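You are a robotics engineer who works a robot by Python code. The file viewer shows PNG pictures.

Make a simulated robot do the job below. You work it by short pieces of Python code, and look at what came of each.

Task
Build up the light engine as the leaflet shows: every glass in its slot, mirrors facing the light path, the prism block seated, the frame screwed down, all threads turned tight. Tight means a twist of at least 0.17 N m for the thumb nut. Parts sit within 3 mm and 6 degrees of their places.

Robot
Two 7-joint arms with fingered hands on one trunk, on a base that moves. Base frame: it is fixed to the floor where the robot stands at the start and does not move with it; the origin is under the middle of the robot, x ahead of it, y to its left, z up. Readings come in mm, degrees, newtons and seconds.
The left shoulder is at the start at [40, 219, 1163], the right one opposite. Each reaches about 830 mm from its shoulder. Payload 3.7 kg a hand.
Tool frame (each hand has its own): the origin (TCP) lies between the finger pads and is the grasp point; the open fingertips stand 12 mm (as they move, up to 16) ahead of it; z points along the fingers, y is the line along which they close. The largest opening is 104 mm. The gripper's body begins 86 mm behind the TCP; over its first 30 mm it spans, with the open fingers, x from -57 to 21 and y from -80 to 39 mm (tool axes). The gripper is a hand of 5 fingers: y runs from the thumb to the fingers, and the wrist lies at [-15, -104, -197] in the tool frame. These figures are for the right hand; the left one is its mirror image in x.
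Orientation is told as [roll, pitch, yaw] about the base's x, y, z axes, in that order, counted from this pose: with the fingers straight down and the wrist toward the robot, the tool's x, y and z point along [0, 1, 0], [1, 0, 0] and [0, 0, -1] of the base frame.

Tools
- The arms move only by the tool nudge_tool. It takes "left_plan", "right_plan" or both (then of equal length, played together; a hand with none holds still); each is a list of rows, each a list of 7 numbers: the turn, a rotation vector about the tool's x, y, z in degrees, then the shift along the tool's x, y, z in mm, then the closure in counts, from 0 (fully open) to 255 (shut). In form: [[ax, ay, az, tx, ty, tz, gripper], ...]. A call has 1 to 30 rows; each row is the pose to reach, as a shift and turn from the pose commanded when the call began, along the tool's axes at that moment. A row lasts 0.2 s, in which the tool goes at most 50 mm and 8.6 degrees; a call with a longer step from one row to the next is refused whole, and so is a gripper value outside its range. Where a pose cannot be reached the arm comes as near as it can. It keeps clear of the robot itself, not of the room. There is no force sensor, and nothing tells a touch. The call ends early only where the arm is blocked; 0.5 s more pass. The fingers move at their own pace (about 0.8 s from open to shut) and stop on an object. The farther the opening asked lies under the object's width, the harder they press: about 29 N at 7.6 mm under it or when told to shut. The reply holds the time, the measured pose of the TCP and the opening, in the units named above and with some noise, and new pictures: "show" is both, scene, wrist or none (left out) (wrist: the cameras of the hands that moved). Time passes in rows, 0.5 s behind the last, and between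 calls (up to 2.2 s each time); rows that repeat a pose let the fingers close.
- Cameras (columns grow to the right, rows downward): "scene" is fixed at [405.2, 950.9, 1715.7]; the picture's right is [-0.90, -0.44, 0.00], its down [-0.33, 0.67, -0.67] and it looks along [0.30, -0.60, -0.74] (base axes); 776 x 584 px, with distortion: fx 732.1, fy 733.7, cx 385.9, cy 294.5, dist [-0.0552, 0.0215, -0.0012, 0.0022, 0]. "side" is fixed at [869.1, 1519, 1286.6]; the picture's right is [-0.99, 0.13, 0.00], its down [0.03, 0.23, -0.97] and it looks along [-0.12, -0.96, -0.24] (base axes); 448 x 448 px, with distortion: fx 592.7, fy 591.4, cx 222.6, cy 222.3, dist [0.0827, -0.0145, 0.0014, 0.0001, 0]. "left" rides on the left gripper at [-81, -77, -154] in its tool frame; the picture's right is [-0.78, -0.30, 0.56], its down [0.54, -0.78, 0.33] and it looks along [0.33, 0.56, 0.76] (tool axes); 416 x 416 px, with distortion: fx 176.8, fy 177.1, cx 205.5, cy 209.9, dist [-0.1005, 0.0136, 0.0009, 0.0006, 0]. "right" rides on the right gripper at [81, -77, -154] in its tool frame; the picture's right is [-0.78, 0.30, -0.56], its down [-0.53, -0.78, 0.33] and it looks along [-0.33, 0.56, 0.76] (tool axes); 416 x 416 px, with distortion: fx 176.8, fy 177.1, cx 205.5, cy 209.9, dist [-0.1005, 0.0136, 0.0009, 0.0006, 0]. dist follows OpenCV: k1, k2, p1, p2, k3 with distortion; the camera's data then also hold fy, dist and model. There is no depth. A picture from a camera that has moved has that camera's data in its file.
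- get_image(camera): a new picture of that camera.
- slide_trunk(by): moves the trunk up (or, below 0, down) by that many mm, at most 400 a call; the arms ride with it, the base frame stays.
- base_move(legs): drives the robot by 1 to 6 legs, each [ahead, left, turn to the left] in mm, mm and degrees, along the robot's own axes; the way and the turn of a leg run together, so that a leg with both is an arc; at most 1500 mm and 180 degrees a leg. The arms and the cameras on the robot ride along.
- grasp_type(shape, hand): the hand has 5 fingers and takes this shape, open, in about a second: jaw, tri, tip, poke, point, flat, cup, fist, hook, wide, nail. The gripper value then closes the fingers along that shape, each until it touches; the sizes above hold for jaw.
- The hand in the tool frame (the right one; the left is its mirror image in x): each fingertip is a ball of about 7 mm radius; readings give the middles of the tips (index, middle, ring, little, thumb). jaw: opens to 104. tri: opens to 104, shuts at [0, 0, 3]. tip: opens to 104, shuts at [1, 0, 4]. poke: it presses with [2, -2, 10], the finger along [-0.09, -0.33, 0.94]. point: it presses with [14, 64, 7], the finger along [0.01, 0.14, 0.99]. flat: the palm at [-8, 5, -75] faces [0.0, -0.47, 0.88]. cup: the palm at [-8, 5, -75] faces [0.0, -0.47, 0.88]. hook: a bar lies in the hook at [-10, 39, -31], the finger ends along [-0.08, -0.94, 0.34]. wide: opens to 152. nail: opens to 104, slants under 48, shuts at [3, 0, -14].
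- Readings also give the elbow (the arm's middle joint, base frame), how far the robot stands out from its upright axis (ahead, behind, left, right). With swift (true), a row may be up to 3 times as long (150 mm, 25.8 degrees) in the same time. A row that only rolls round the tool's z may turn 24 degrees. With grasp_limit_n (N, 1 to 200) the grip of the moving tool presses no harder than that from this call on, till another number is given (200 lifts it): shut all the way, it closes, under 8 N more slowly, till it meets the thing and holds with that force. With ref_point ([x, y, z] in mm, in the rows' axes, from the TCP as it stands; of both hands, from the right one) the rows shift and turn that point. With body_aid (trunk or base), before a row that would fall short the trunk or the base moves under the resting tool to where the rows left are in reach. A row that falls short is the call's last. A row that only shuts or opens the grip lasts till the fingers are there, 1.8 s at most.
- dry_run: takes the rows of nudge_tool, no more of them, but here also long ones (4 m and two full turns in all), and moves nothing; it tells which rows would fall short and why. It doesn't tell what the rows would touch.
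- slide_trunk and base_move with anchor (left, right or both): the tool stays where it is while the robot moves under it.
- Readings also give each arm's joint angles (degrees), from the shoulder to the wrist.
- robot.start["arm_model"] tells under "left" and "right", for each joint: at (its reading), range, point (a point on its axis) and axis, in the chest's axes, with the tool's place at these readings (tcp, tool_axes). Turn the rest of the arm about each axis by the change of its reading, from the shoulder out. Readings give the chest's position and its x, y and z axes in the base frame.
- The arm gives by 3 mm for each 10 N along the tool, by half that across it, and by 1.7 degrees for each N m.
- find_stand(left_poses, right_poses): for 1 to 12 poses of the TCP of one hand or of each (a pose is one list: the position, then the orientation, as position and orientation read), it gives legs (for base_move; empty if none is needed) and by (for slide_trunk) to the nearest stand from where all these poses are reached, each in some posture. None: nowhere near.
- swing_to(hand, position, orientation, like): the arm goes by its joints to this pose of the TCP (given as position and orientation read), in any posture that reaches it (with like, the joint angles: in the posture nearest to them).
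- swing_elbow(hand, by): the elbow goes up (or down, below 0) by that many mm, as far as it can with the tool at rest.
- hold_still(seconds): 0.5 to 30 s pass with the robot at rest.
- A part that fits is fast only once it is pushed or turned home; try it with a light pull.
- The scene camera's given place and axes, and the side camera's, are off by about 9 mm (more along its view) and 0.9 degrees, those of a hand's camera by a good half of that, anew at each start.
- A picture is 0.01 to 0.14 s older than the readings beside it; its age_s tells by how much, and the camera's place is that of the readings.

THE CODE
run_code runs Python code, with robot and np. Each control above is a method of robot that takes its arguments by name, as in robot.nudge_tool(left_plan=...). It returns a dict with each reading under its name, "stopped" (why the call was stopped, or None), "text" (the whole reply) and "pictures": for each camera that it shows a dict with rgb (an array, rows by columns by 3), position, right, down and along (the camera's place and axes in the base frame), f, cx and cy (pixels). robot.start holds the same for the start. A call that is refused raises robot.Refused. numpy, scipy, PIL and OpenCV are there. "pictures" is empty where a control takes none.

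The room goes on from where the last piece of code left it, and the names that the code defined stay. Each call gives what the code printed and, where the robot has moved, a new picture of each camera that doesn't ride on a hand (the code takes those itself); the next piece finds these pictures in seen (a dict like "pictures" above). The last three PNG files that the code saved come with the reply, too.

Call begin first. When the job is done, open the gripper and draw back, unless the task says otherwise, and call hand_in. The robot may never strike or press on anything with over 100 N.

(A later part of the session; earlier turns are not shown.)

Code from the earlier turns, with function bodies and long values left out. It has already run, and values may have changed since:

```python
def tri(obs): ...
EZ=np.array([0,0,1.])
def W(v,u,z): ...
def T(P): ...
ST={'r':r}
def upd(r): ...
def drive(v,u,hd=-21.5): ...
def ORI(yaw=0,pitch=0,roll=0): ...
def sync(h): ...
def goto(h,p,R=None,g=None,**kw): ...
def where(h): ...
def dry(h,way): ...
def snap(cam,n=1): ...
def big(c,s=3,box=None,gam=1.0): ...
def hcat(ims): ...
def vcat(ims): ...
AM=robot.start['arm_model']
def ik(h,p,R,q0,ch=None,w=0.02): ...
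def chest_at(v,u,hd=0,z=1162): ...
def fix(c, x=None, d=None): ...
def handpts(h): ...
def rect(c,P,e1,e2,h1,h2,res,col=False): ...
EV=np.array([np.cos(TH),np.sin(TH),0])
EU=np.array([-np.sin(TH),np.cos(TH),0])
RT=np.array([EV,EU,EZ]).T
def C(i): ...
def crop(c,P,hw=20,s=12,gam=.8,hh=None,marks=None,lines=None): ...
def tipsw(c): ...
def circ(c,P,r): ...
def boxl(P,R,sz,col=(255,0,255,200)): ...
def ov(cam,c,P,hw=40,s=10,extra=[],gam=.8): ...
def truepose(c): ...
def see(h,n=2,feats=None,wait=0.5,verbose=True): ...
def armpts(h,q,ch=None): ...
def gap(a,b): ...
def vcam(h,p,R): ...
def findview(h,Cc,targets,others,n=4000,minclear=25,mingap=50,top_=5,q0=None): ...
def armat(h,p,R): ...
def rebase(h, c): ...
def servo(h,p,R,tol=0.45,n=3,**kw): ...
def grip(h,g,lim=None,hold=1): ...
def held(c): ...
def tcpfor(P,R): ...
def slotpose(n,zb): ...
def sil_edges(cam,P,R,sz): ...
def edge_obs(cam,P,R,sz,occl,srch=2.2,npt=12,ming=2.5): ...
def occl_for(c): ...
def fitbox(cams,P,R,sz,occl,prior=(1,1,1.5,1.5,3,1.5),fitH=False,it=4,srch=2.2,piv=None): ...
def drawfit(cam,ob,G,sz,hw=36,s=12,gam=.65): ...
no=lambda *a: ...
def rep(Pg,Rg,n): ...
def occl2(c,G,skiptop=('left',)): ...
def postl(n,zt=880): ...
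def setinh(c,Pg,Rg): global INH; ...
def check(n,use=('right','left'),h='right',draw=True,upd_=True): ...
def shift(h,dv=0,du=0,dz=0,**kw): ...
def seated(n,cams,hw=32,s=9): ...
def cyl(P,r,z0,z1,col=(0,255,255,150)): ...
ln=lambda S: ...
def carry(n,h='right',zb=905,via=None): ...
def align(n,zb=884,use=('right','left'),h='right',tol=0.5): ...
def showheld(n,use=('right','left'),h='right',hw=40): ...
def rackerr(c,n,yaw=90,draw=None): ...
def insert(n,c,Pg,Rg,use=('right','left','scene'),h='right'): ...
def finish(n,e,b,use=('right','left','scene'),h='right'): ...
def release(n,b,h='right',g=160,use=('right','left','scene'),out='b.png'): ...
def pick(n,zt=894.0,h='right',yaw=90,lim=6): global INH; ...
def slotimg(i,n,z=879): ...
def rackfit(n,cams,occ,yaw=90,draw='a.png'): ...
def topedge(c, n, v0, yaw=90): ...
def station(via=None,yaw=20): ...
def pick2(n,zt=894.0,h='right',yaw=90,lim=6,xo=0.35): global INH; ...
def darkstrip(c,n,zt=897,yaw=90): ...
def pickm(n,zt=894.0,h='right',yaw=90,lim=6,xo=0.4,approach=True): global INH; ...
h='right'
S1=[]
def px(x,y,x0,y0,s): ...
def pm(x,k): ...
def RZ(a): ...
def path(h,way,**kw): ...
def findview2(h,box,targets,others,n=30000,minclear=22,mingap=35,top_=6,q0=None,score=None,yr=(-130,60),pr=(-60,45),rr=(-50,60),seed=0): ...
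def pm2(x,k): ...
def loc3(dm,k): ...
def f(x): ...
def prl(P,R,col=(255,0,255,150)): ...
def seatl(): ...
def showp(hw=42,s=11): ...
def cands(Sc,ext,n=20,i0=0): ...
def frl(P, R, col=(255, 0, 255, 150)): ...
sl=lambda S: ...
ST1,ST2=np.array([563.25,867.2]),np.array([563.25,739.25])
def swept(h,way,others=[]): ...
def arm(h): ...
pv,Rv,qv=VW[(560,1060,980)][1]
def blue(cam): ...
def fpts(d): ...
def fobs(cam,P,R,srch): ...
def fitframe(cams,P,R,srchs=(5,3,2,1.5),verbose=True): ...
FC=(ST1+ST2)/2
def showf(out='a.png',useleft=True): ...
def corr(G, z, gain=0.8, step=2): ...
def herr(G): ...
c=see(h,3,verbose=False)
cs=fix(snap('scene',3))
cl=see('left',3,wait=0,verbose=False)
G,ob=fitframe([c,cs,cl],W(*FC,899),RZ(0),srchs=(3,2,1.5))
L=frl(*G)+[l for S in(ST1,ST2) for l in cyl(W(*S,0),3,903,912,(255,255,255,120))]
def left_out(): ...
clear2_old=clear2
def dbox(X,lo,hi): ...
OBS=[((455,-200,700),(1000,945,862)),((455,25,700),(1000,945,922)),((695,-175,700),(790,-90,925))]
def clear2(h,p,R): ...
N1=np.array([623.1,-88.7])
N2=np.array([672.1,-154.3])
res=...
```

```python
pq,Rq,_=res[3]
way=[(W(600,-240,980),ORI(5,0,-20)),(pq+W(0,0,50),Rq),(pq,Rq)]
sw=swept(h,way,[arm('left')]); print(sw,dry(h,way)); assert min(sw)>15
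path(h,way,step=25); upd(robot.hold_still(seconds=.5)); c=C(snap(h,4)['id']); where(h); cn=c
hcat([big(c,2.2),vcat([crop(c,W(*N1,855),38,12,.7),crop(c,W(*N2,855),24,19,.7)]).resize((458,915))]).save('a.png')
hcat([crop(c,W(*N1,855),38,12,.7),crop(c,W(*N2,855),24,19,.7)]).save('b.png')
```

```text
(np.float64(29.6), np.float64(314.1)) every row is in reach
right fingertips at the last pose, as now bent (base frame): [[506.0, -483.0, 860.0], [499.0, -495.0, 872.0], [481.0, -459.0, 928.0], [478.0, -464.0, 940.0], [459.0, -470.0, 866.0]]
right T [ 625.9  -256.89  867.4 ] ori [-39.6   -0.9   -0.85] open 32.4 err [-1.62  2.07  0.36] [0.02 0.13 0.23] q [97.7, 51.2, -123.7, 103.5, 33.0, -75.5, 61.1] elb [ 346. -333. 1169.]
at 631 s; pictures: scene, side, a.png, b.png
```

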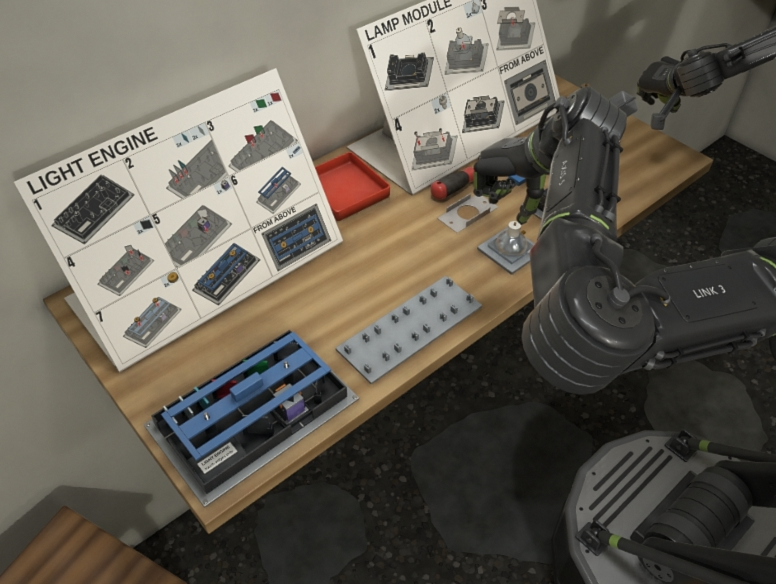

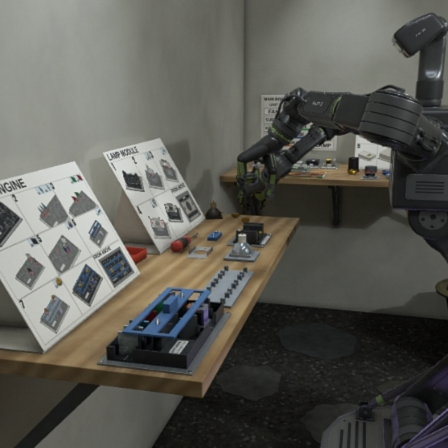

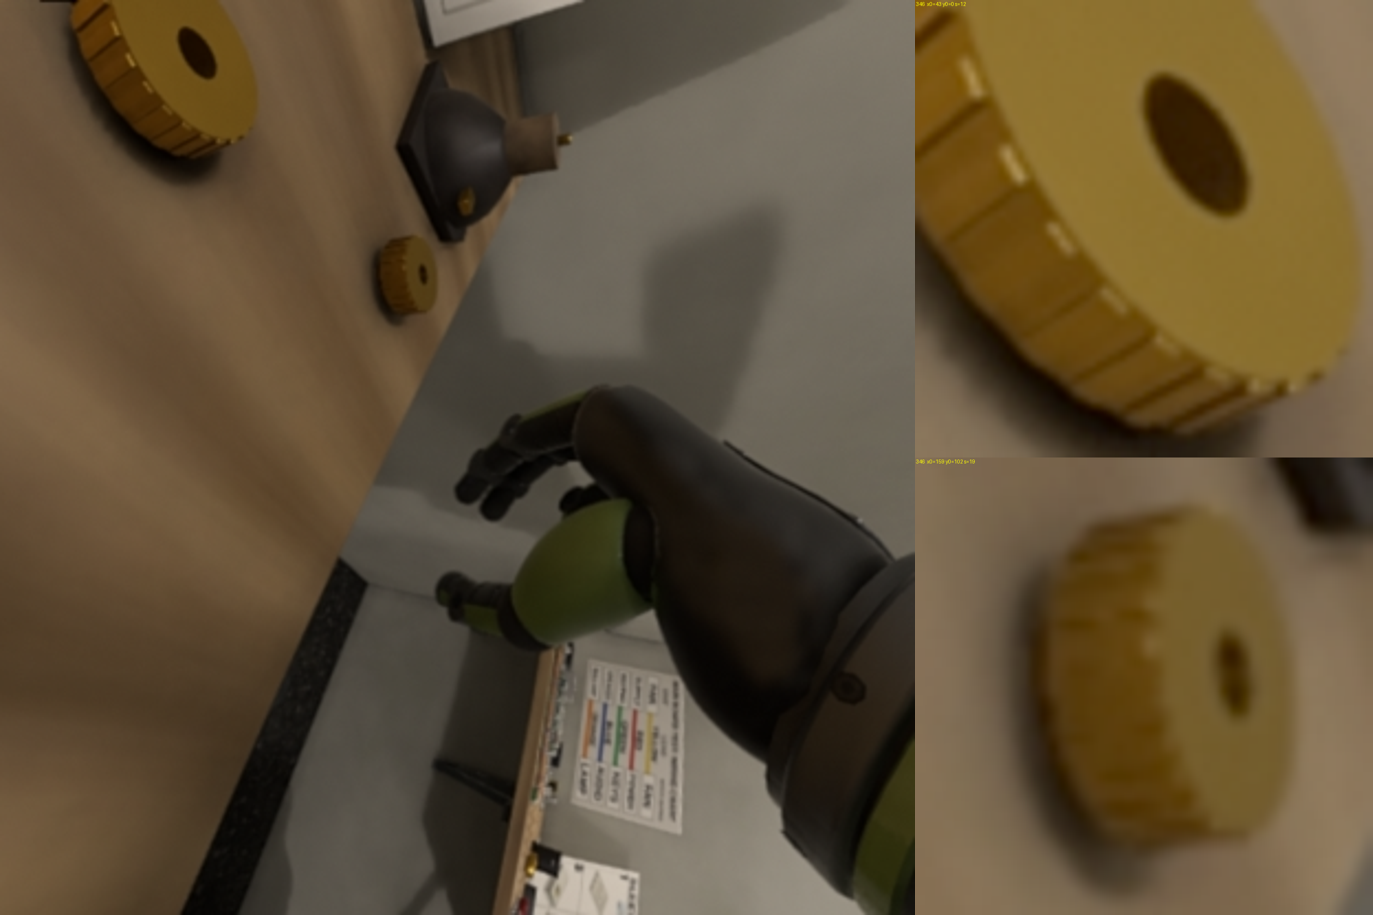

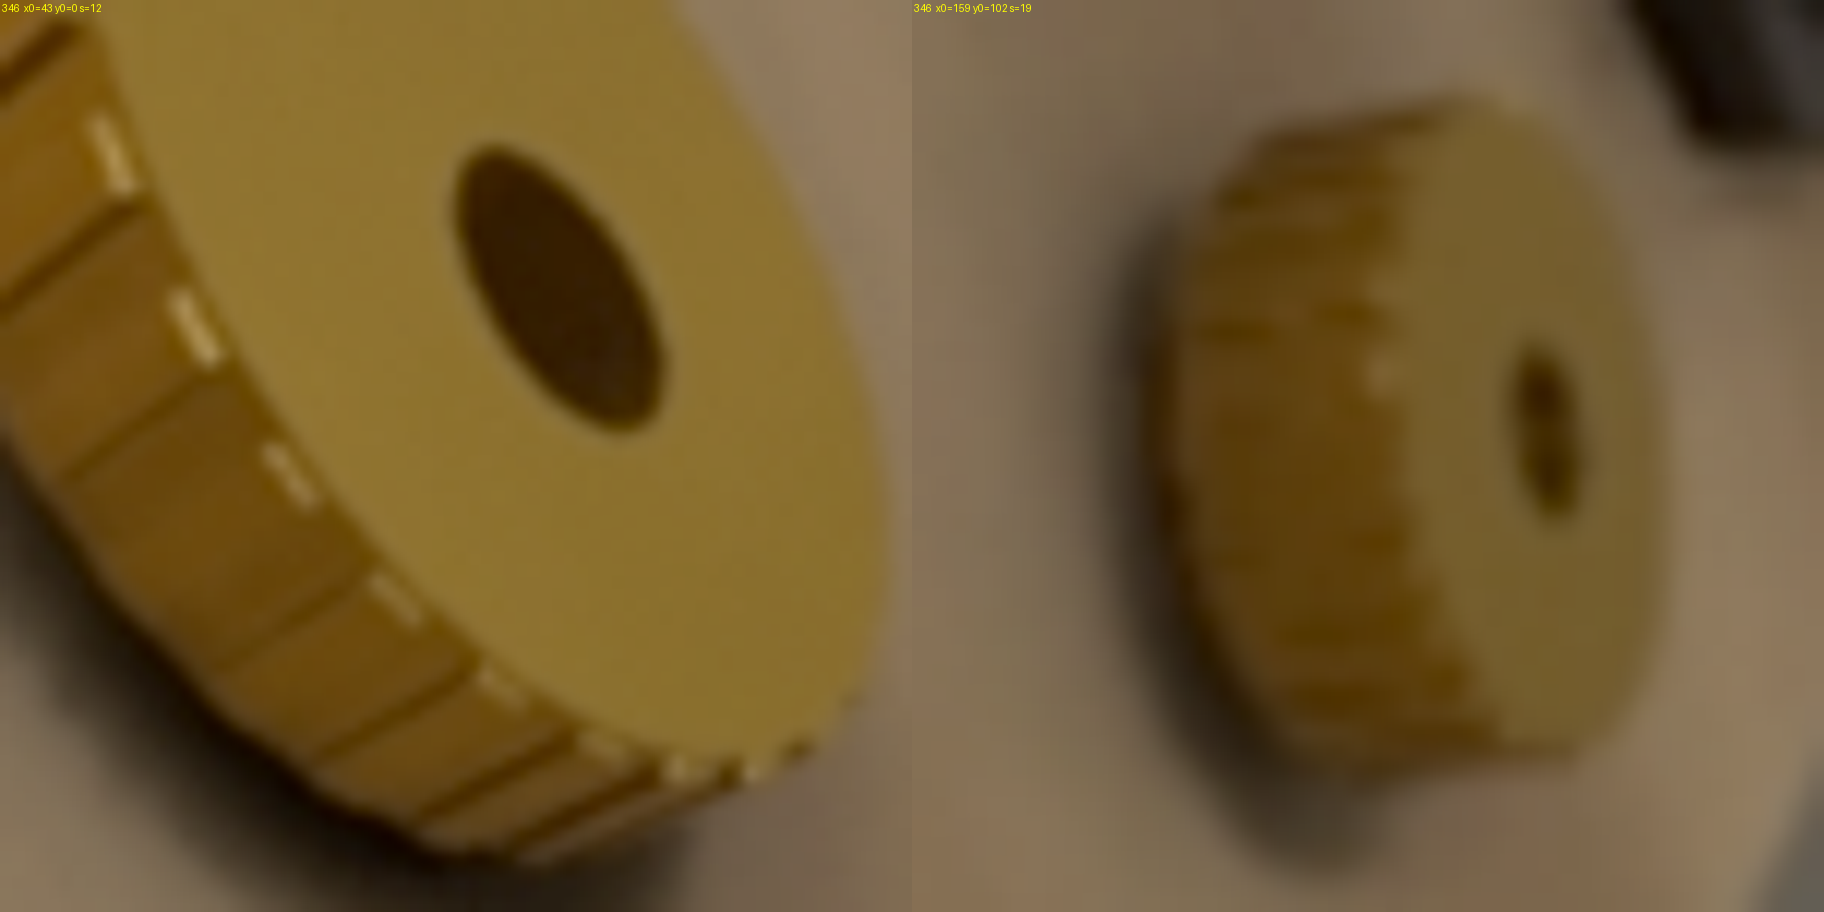

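```python
cams=[C(i) for i in S1]
n1=tri([(cn,px(560,290,43,0,12)),(cams[2],px(733-480,260,156,291,15)),(cams[3],px(250,240,119,276,15))]); n2=tri([(cn,px(1547-912,435,159,102,19)),(cams[2],px(1694-1440,260,201,301,15)),(cams[3],px(1217-960,260,141,334,15))])
print(T(n1[0]),n1[1],T(n2[0]),n2[1])
def nl(P,r=12.5,hh=9): return cyl(P,r,P[2]-hh,P[2],(255,0,255,170))+cyl(P,3,P[2],P[2])+cyl(P,r,851,851,(0,255,0,120))
hcat([crop(cn,n1[0]-5*EZ,50,9,.6,lines=nl(n1[0])),crop(cn,n2[0]-5*EZ,24,19,.6,lines=nl(n2[0]))]).save('b.png')
```

```text
[621.52 -87.88 863.13] [[1.6, 2.6], [0.3, -0.3], [-0.4, -0.7]] [ 670.41 -153.19  863.54] [[-0.4, -0.2], [0.6, -0.0], [-0.5, -0.4]]
at 631 s; pictures: b.png
```

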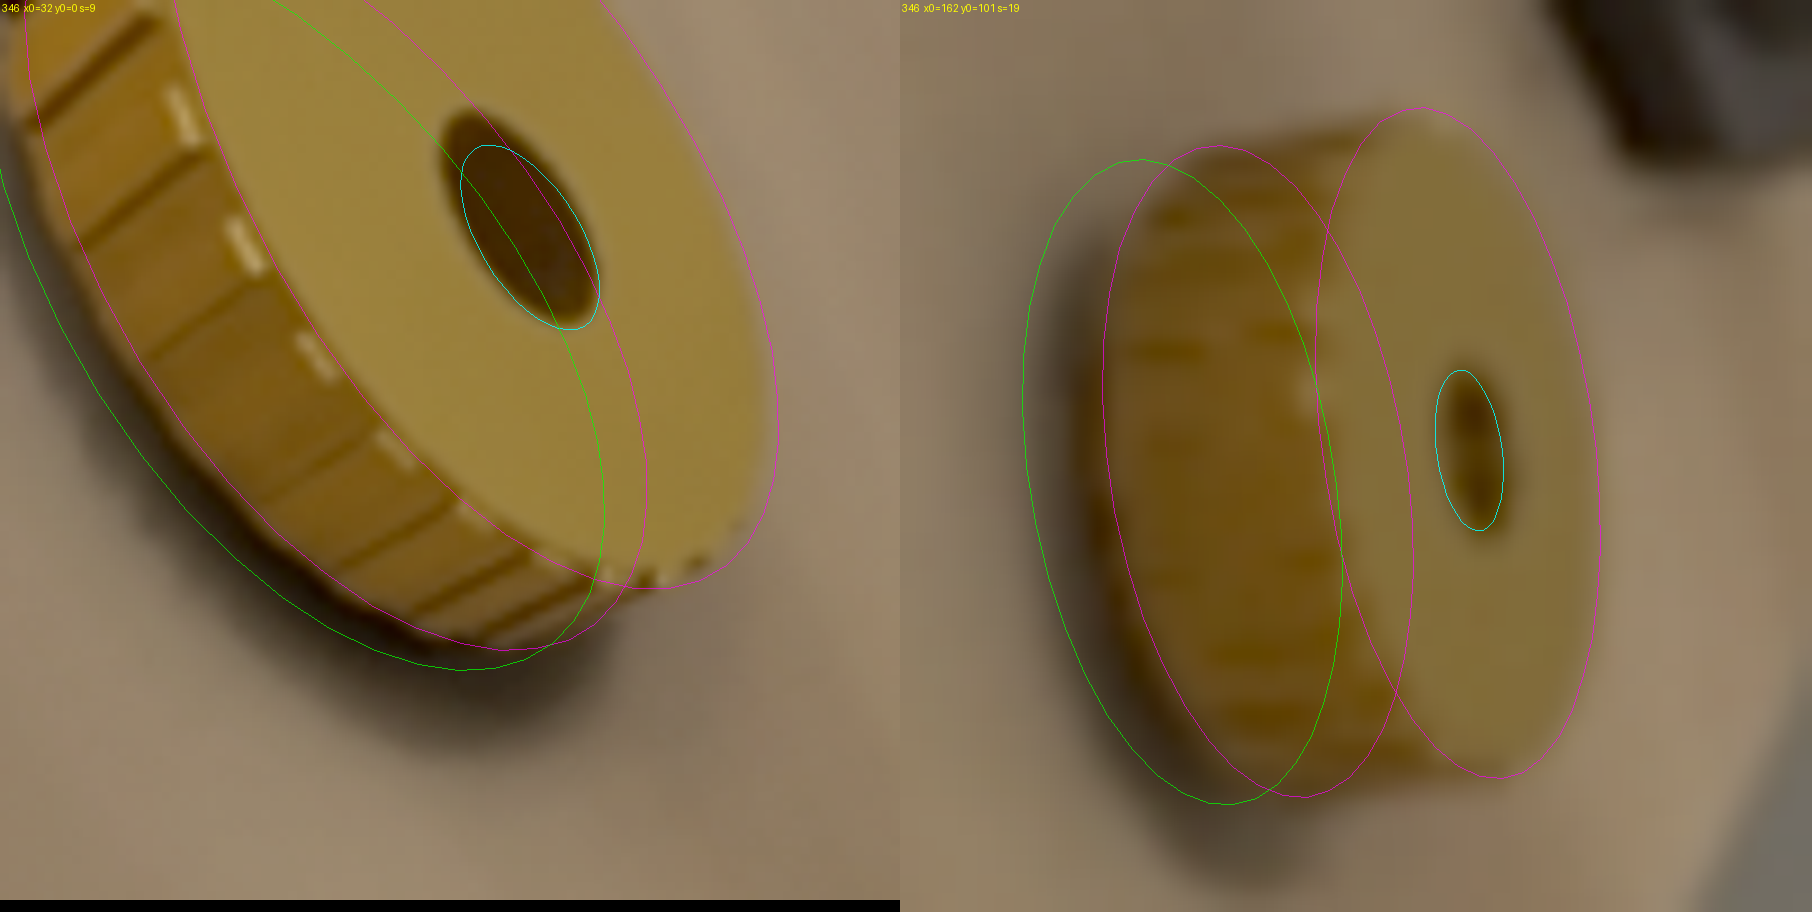

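```python
def hole(cam,P,rad=7,R=None):
    # centre of the dark bore near P (top face), as a pixel
    e1,e2=(EV,EU) if R is None else (R[:,0],R[:,1])
    for k in range(3):
        im,ok,_=rect(cam,P,e1,e2,rad,rad,0.2,True); g=im[...,0].astype(float)+im[...,1]; n=g.shape[0]; yy,xx=(np.mgrid[:n,:n]-(n-1)/2)*.2
        m=np.hypot(xx,yy)<=rad; hi=np.percentile(g[m],70); lo=g[m].min(); w=np.clip((hi-g)/(hi-lo)-.4,0,None)*m
        P=P+e1*(w*xx).sum()/w.sum()+e2*(w*yy).sum()/w.sum(); rad=5.5
    return P
NT=864.3
def nl(P,R=None,col=(255,0,255,170)):
    R=RT if R is None else R; t=np.linspace(0,2*np.pi,40)[:,None]; ring=np.cos(t)*R[:,0]+np.sin(t)*R[:,1]
    return [(P+12.6*ring,col),(P+12.6*ring-9*R[:,2],col),(P+3.1*ring,(0,255,255,170))]
way=[(pq+W(0,0,60),Rq),(W(600,-200,960),ORI(10,0,-10)),(W(622,-88,930),ORI(35))]
sw=swept(h,way,[arm('left')]); print(sw); assert min(sw)>15
path(h,way,step=25); grip(h,160,None,1); goto(h,W(622,-88,885),step=10)
upd(robot.hold_still(seconds=.5)); c=C(snap(h,3)['id']); where(h); print(c['tips'])
Pn=hole(c,W(622,-88,NT)); print(T(Pn),'rel tcp',T(Pn-c['tcp'][0]))
ov(c,c,Pn,50,9,nl(Pn)).save('a.png')
```

```text
(np.float64(30.9), np.float64(340.4))
grip 160 37.4 [8.4, 25.9, 3.8] [-0.6, -27.2, 3.1]
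right T [621.61 -88.14 885.6 ] ori [-0.1   0.2  35.15] open 37.5 err [-0.39 -0.14  0.6 ] [-0.2   0.11  0.15] q [97.5, 54.7, -112.9, 100.1, 81.1, -36.7, 16.2] elb [ 331. -346. 1172.]
[[8.8, 27.1, 4.2], [-9.4, 26.0, 4.3], [-25.6, -7.2, -56.2], [-36.9, -8.0, -62.8], [-0.6, -27.2, 3.1]]
[621.47 -87.42 864.3 ] rel tcp [ -0.14   0.73 -21.3 ]
at 637 s; pictures: scene, side, a.png
```

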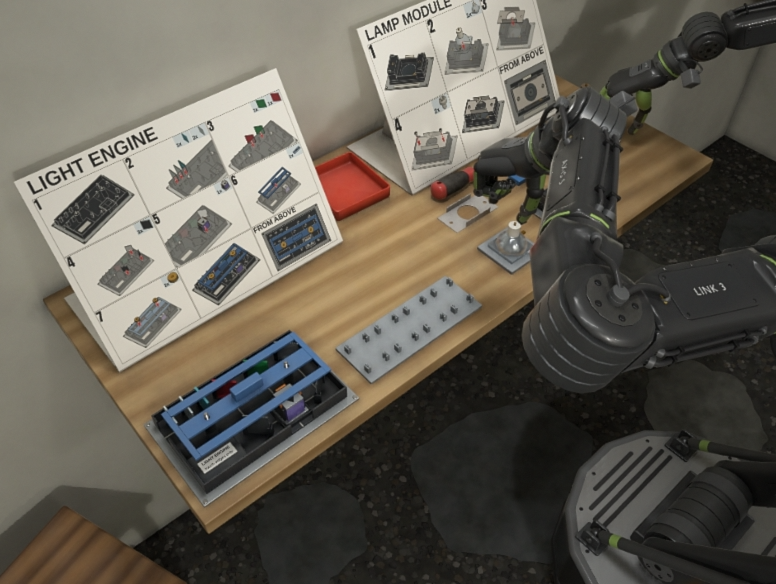

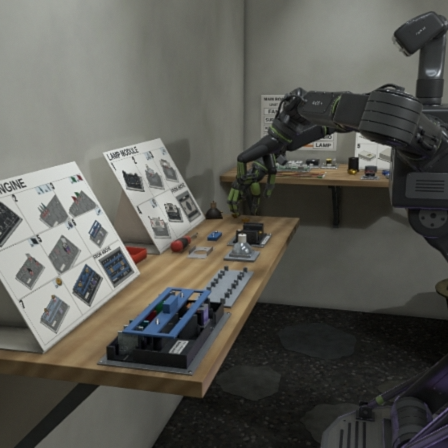

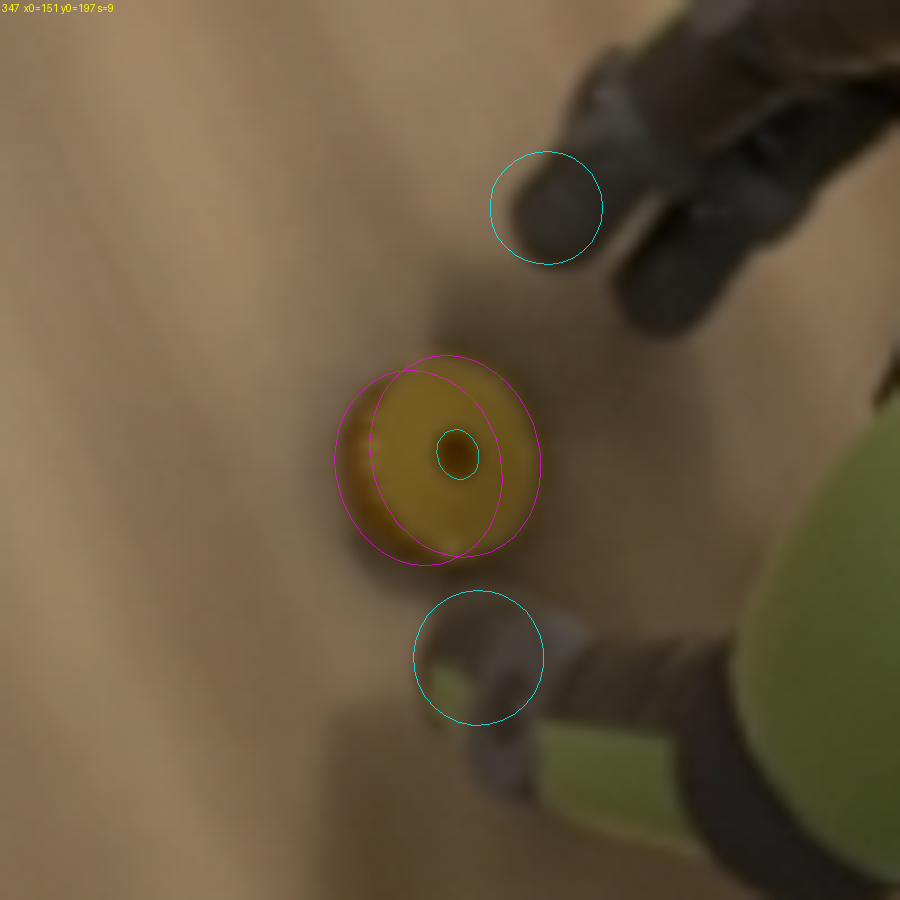

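```python
shift(h,-0.3,0.4,864-885.3,step=4)
upd(robot.hold_still(seconds=.5)); ca=C(snap(h,3)['id']); where(h)
grip(h,255,10,2); upd(robot.hold_still(seconds=.5)); cb=C(snap(h,3)['id']); print(cb['tips'])
shift(h,0,0,16,step=4); upd(robot.hold_still(seconds=.5)); c=C(snap(h,3)['id']); print(c['tips'],ST['r'][h+'_opening'])
ims=[]
for k,dz in((ca,0),(cb,0),(c,16)):
    Pn=hole(k,W(622,-88,NT+dz)); print('in tool',k['tcp'][1].T@(Pn-k['tcp'][0])); ims.append(ov(k,k,Pn,36,9,nl(Pn)))
hcat(ims).save('a.png')
```

```text
right T [619.8  -86.62 866.  ] ori [-0.1   0.2  35.15] open 37.5 err [-1.9   0.98  2.3 ] [-0.2   0.11  0.15] q [94.8, 54.0, -113.3, 99.6, 77.9, -34.5, 18.2] elb [ 336. -341. 1163.]
grip 255 16.2 [10.1, 13.9, 4.1] [0.5, -17.4, 3.4]
[[9.4, 13.5, 3.7], [-8.7, 15.0, 4.1], [-24.1, -6.2, -65.0], [-37.3, -5.7, -69.6], [0.5, -17.4, 3.4]]
[[9.4, 13.5, 3.7], [-8.7, 15.0, 4.1], [-25.6, -3.9, -66.5], [-36.4, -5.6, -70.5], [0.5, -17.4, 3.4]] 16.3
in tool [-2.2  -0.02  1.7 ]
in tool [-2.46 -0.39  1.81]
in tool [-3.44 -0.67  1.11]
at 643 s; pictures: scene, side, a.png
```

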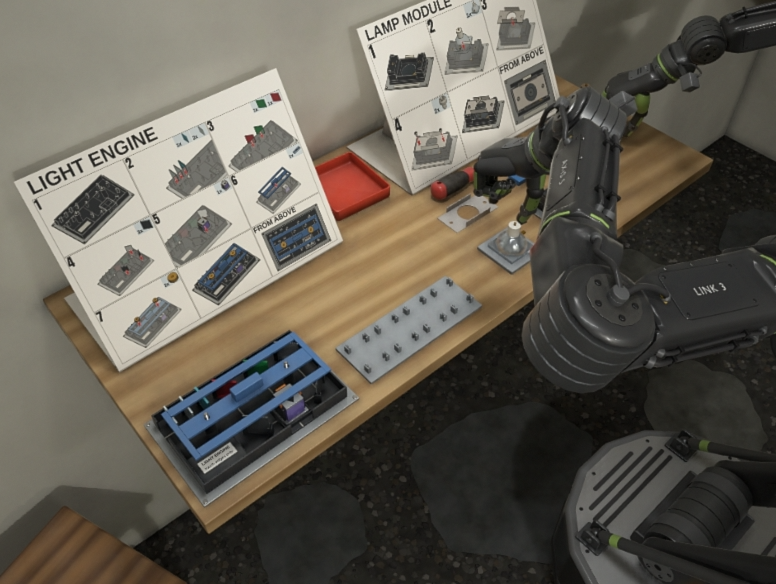

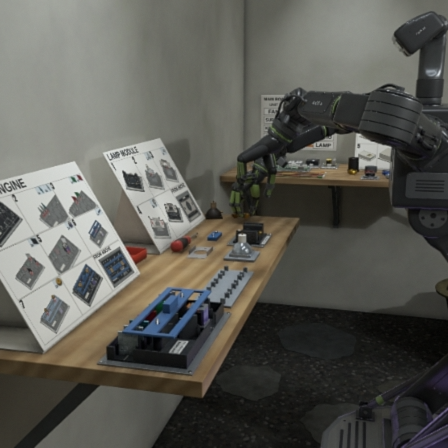

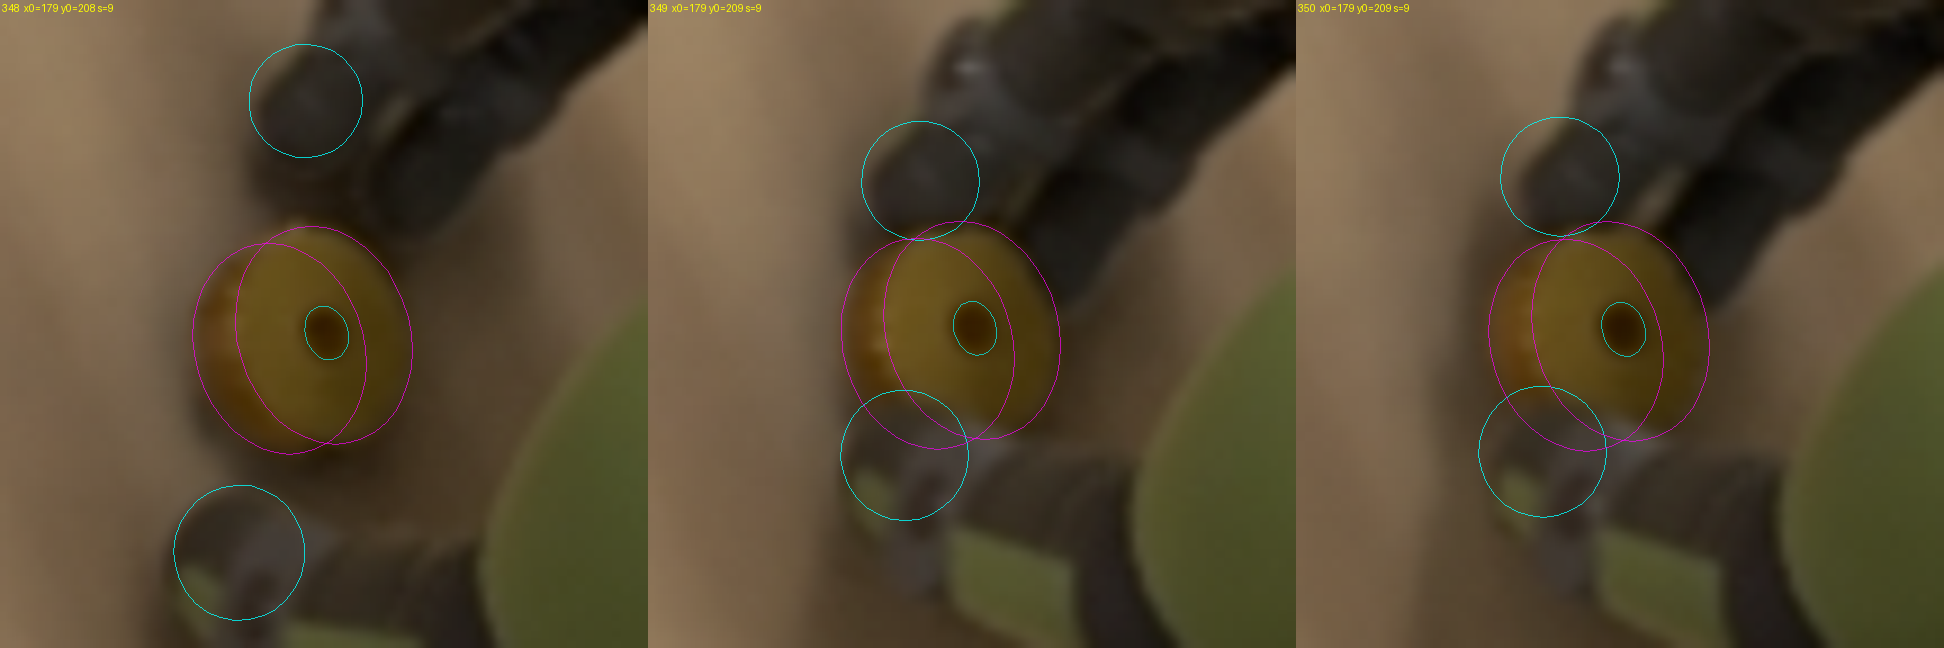

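```python
shift(h,0,0,40,step=10); path(h,[(W(600,-88,1000),ORI(35)),(W(540,-90,1020),ORI(35))],step=25); where(h)
q0=ST['r'][h+'_joint angles']
for du in(-50,50,150,250):
  for vb in(88,40):
    ch=chest_at(vb,ST2[1]+du,0,1145); out=[]
    for seq in(range(45,181,15),range(30,-100,-15)):
        q=q0
        for y in seq:
            q,e=ik(h,W(*ST2,918),ORI(y),q,ch)
            if e>0.5 or abs(q[5])>106 or q[3]>139: break
            out.append((y,q.round(0).tolist()))
    out.sort(); print(du,vb,out[0],out[-1])
```

```text
right T [ 537.13  -91.2  1021.4 ] ori [-0.2  -0.1  35.15] open 16.6 err [-2.87 -1.2   1.4 ] [-0.11 -0.2   0.15] q [115.7, 66.7, -106.3, 119.5, 89.7, -56.6, 20.8] elb [ 266. -383. 1208.]
-50 88 (-30, [94.0, -1.0, -100.0, 90.0, 63.0, -99.0, 121.0]) (150, [84.0, -3.0, -84.0, 44.0, 117.0, -98.0, -100.0])
-50 40 (-60, [93.0, -12.0, -102.0, 60.0, 71.0, -106.0, 130.0]) (135, [85.0, -8.0, -82.0, 26.0, 117.0, -96.0, -99.0])
50 88 (-30, [94.0, 17.0, -100.0, 107.0, 59.0, -99.0, 119.0]) (150, [85.0, 15.0, -87.0, 60.0, 121.0, -98.0, -102.0])
50 40 (-45, [95.0, 11.0, -102.0, 89.0, 64.0, -100.0, 123.0]) (150, [86.0, 4.0, -87.0, 35.0, 119.0, -106.0, -115.0])
150 88 (-45, [95.0, 31.0, -102.0, 112.0, 61.0, -102.0, 125.0]) (150, [88.0, 28.0, -92.0, 67.0, 124.0, -100.0, -110.0])
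150 40 (-60, [95.0, 23.0, -103.0, 94.0, 66.0, -103.0, 129.0]) (135, [87.0, 24.0, -90.0, 52.0, 124.0, -98.0, -105.0])
250 88 (-60, [98.0, 43.0, -106.0, 113.0, 63.0, -102.0, 128.0]) (150, [91.0, 38.0, -98.0, 65.0, 125.0, -104.0, -121.0])
250 40 (-75, [97.0, 35.0, -105.0, 94.0, 68.0, -104.0, 133.0]) (135, [89.0, 32.0, -94.0, 49.0, 125.0, -103.0, -116.0])
at 646 s; pictures: scene, side
```

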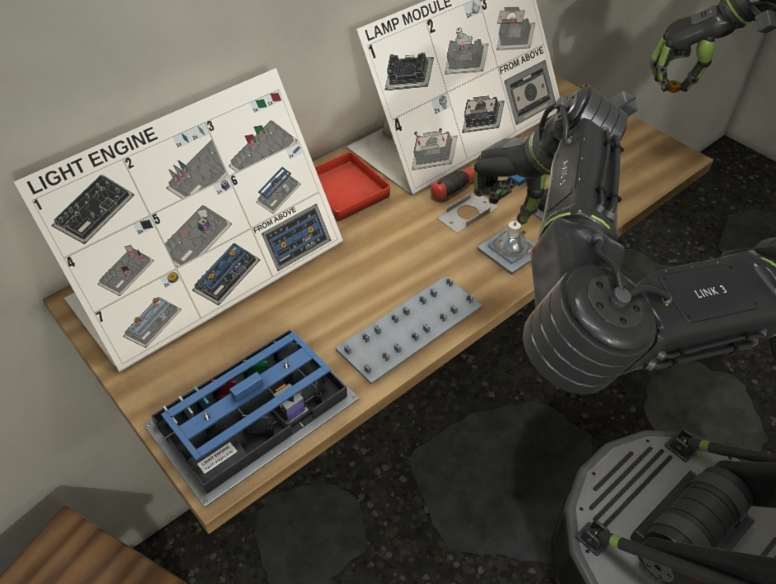

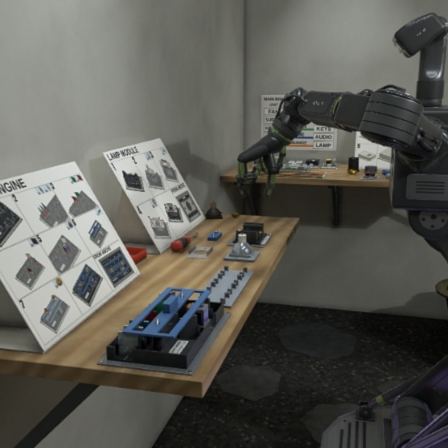

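```python
drive(88,830,-22.35); sync('left'); sync('right')
def left_in():
    way=[(W(620,1085,990),Rv),(W(660,1085,830),Rv),(pv+W(0,0,10),Rv)]
    sw=swept('left',way,[arm('right')]); print(sw); assert min(sw)>15
    path('left',way,step=35); where('left')
clear2_far=clear2; clear2=clear2_old
left_in()
way=[(W(560,760,990),ORI(70)),(W(*ST1,955),ORI(60))]
sw=swept(h,way,[arm('left')]); print(sw); assert min(sw)>15
path(h,way,step=25); where(h)
goto(h,W(*ST1,940),step=8)
c=see(h,3); cl=see('left',3,wait=0); cs=fix(snap('scene',3)); print(c['tips'])
P=c['true'][0]
hcat([ov(c,c,P,36,9),crop(cl,P-10*EZ,36,9),crop(cs,P-10*EZ,36,9)]).save('a.png')
```

```text
robot at [ 97.72 831.85   0.  ] -22.8
(np.float64(31.9), np.float64(323.6))
left T [ 661.3  1027.13  832.3 ] ori [ -3.7   -0.2  -59.85] open 35.7 err [ 1.06 -1.47  0.96] [ 0.08 -0.04 -0.16] q [89.5, 42.3, -112.9, 73.5, 128.8, -39.9, -48.3] elb [ 384. 1253. 1141.]
(np.float64(26.0), np.float64(107.9))
right T [561.73 865.63 953.6 ] ori [ 0.1  -0.1  60.05] open 16.1 err [-1.52 -1.57 -1.4 ] [0.14 0.04 0.05] q [104.7, 24.8, -107.6, 102.3, 88.3, -40.7, 20.9] elb [ 421.  496. 1219.]
pic 351 right true [563.47 865.36 938.33] minus cmd [ 0.22 -1.84 -1.67] [0.18 0.24 0.06] open 16.1
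pic 352 left true [ 659.2  1027.75  833.11] minus cmd [-1.04 -0.84  1.77] [ 0.03 -0.05 -0.06] open 35.7
[[9.1, 14.4, 4.4], [-9.0, 15.2, 3.2], [-25.6, -3.9, -66.5], [-36.4, -5.6, -70.5], [0.3, -18.3, 3.0]]
at 659 s; pictures: scene, side, a.png
```

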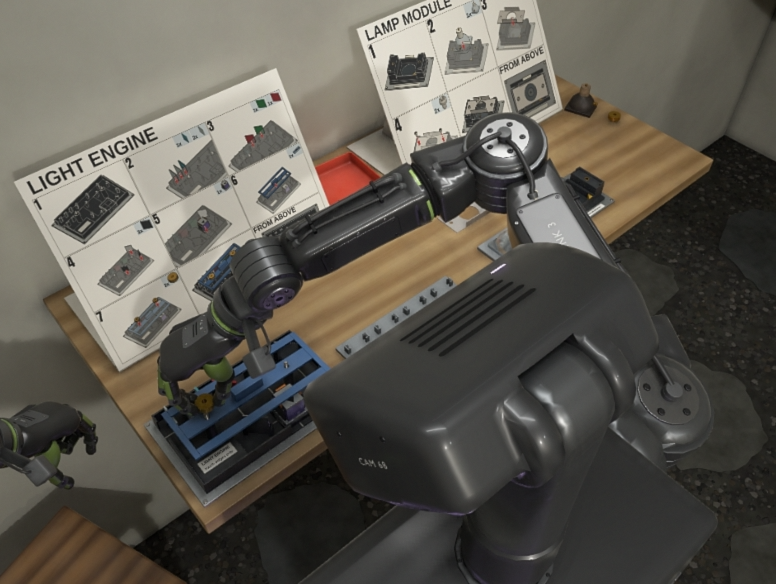

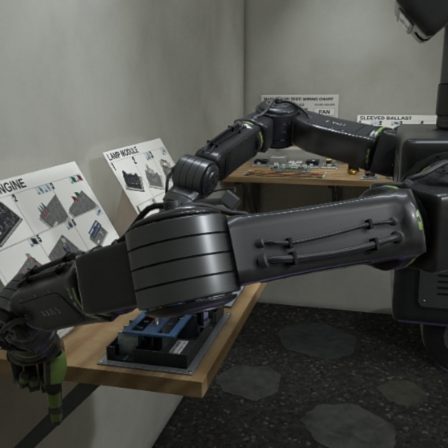

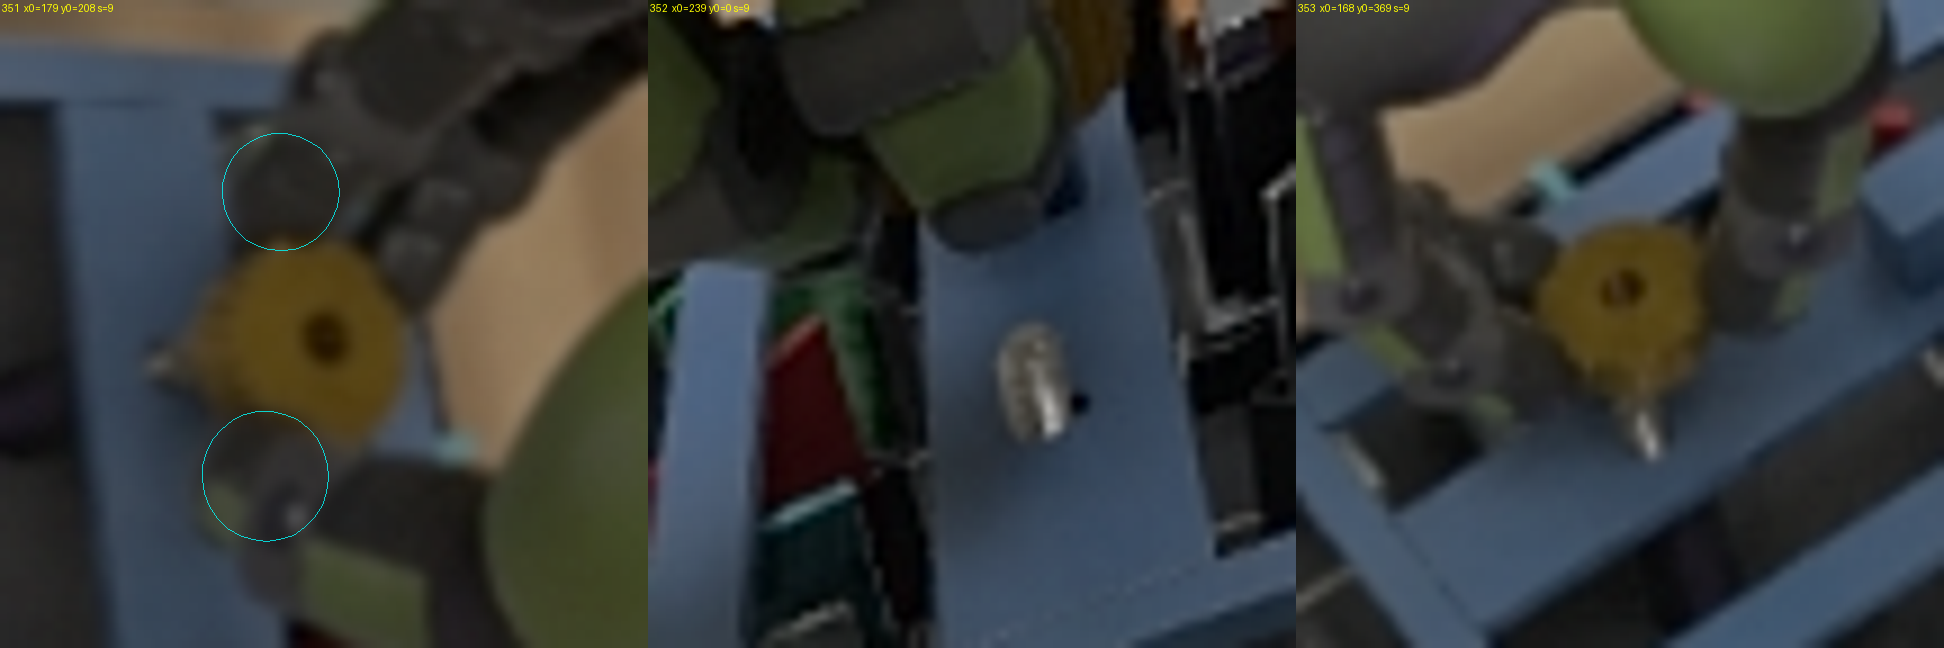

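```python
oth=[armat('right',W(*ST1,z),ORI(y)) for z in(912,940) for y in(-10,30,60,90,120)]
tg=[W(*ST1,910),W(*ST1,945),W(*ST2,912),W(*ST2,935)]
res=findview2('left',[(520,610),(985,1060),(915,965)],tg,oth,n=40000,top_=8,mingap=30,yr=(-130,20),pr=(-50,45),rr=(-50,60))
```

```text
0 [-119.  -50.   54.] tcp [726. 865. 984.] cam [ 609. 1009.  941.] clear 30 gap 37 uv [346.  99.] [  59.   26.  -57.   55.  160.  -58. -130.]
1 [-87. -40.  50.] tcp [717. 949. 967.] cam [ 542. 1021.  945.] clear 31 gap 39 uv [324.  40.] [  90.   49. -117.   92.   79.   27.  -28.]
2 [-78. -45.  40.] tcp [717. 964. 935.] cam [ 538. 1029.  928.] clear 26 gap 57 uv [328.  38.] [  39.   43.  -45.   89.  132.  -17. -103.]
3 [-107.  -47.   57.] tcp [727. 911. 981.] cam [ 580. 1023.  935.] clear 31 gap 41 uv [338.  68.] [  48.   34.  -45.   74.  150.  -40. -128.]
4 [-81. -47.  44.] tcp [706. 957. 972.] cam [ 529. 1024.  953.] clear 36 gap 46 uv [357.  70.] [  88.   51. -116.   94.   79.   30.  -21.]
5 [-104.  -47.   52.] tcp [730. 909. 981.] cam [ 583. 1025.  947.] clear 33 gap 47 uv [347.  74.] [  52.   35.  -50.   72.  150.  -40. -124.]
6 [-44. -31.  -6.] tcp [678. 997. 854.] cam [ 526. 1056.  952.] clear 24 gap 87 uv [346.  61.] [ 61.  53. -81.  85. 142. -16. -67.]
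7 [-72. -36.  34.] tcp [708. 980. 940.] cam [ 528. 1039.  961.] clear 30 gap 60 uv [325.  41.] [ 61.  54. -73.  94. 123.  -8. -79.]
40 cands
at 659 s; pictures: none, as the robot has not moved
```

```python
pw,Rw,_=res[6]; pw=pw+W(0,6,0)
way=[(pw+W(0,30,0),Rw),(pw,Rw)]; sw=swept('left',way,[arm('right')]); print(sw,dry('left',way)); assert min(sw)>15
path('left',way,step=20,astep=5); where('left')
way=[(W(*ST1,940),ORI(120)),(W(*ST1,940),ORI(60)),(W(*ST1,940),ORI(0))]; print(swept(h,way,[arm('left')]),dry(h,way))
REC=[]
for y in(120,90,60,30,0):
    goto(h,W(*ST1,936),ORI(y)); c=see(h,3); cl=see('left',3,wait=0,verbose=False); cs=fix(snap('scene',3)); REC.append((y,c,cl,cs)); print('   ',c['tips'][0],c['tips'][1],c['tips'][4])
vcat([hcat([crop(r[k],r[1]['true'][0]-4*EZ,24,8,.7) for r in REC]) for k in(1,2,3)]).save('a.png')
```

```text
(np.float64(30.1), np.float64(114.2)) every row is in reach
left fingertips at the last pose, as now bent (base frame): [[1018.0, 646.0, 864.0], [1010.0, 699.0, 891.0], [1024.0, 712.0, 895.0], [1033.0, 719.0, 899.0], [1000.0, 687.0, 836.0]]
left T [ 681.1  1001.32  853.8 ] ori [ -6.5  -31.4  -43.85] open 35.7 err [ 3.03 -1.6   0.14] [-0.02  0.08  0.13] q [59.9, 53.0, -79.3, 84.6, 139.8, -17.4, -66.1] elb [ 317. 1296. 1048.]
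(np.float64(11.0), np.float64(105.6)) every row is in reach
right fingertips at the last pose, as now bent (base frame): [[866.0, 589.0, 935.0], [860.0, 572.0, 935.0], [836.0, 564.0, 1005.0], [830.0, 554.0, 1010.0], [833.0, 592.0, 936.0]]
pic 354 right true [561.83 865.77 936.33] minus cmd [-1.42 -1.43  0.33] [0.07 0.29 0.21] open 15.9
    [9.1, 14.4, 4.4] [-9.0, 15.2, 3.2] [-0.1, -17.2, 2.9]
pic 357 right true [562.61 865.55 935.66] minus cmd [-0.64 -1.65 -0.34] [ 0.18 -0.1   0.3 ] open 15.9
    [7.9, 14.1, 4.2] [-7.8, 13.5, 5.0] [0.9, -18.5, 2.8]
pic 360 right true [563.41 865.24 936.62] minus cmd [ 0.16 -1.96  0.62] [0.09 0.01 0.15] open 15.6
    [7.9, 14.1, 4.2] [-8.5, 14.6, 4.4] [-0.4, -18.0, 3.1]
pic 363 right true [563.82 865.22 936.61] minus cmd [ 0.57 -1.98  0.61] [ 0.19  0.07 -0.01] open 15.6
    [7.9, 14.1, 4.2] [-7.2, 14.9, 3.8] [0.9, -17.7, 2.7]
pic 366 right true [563.75 863.79 935.97] minus cmd [ 0.5  -3.41 -0.03] [-0.01 -0.03  0.1 ] open 15.6
    [7.9, 14.1, 4.2] [-9.4, 14.3, 4.5] [-0.2, -18.2, 3.0]
at 671 s; pictures: scene, side, a.png
```

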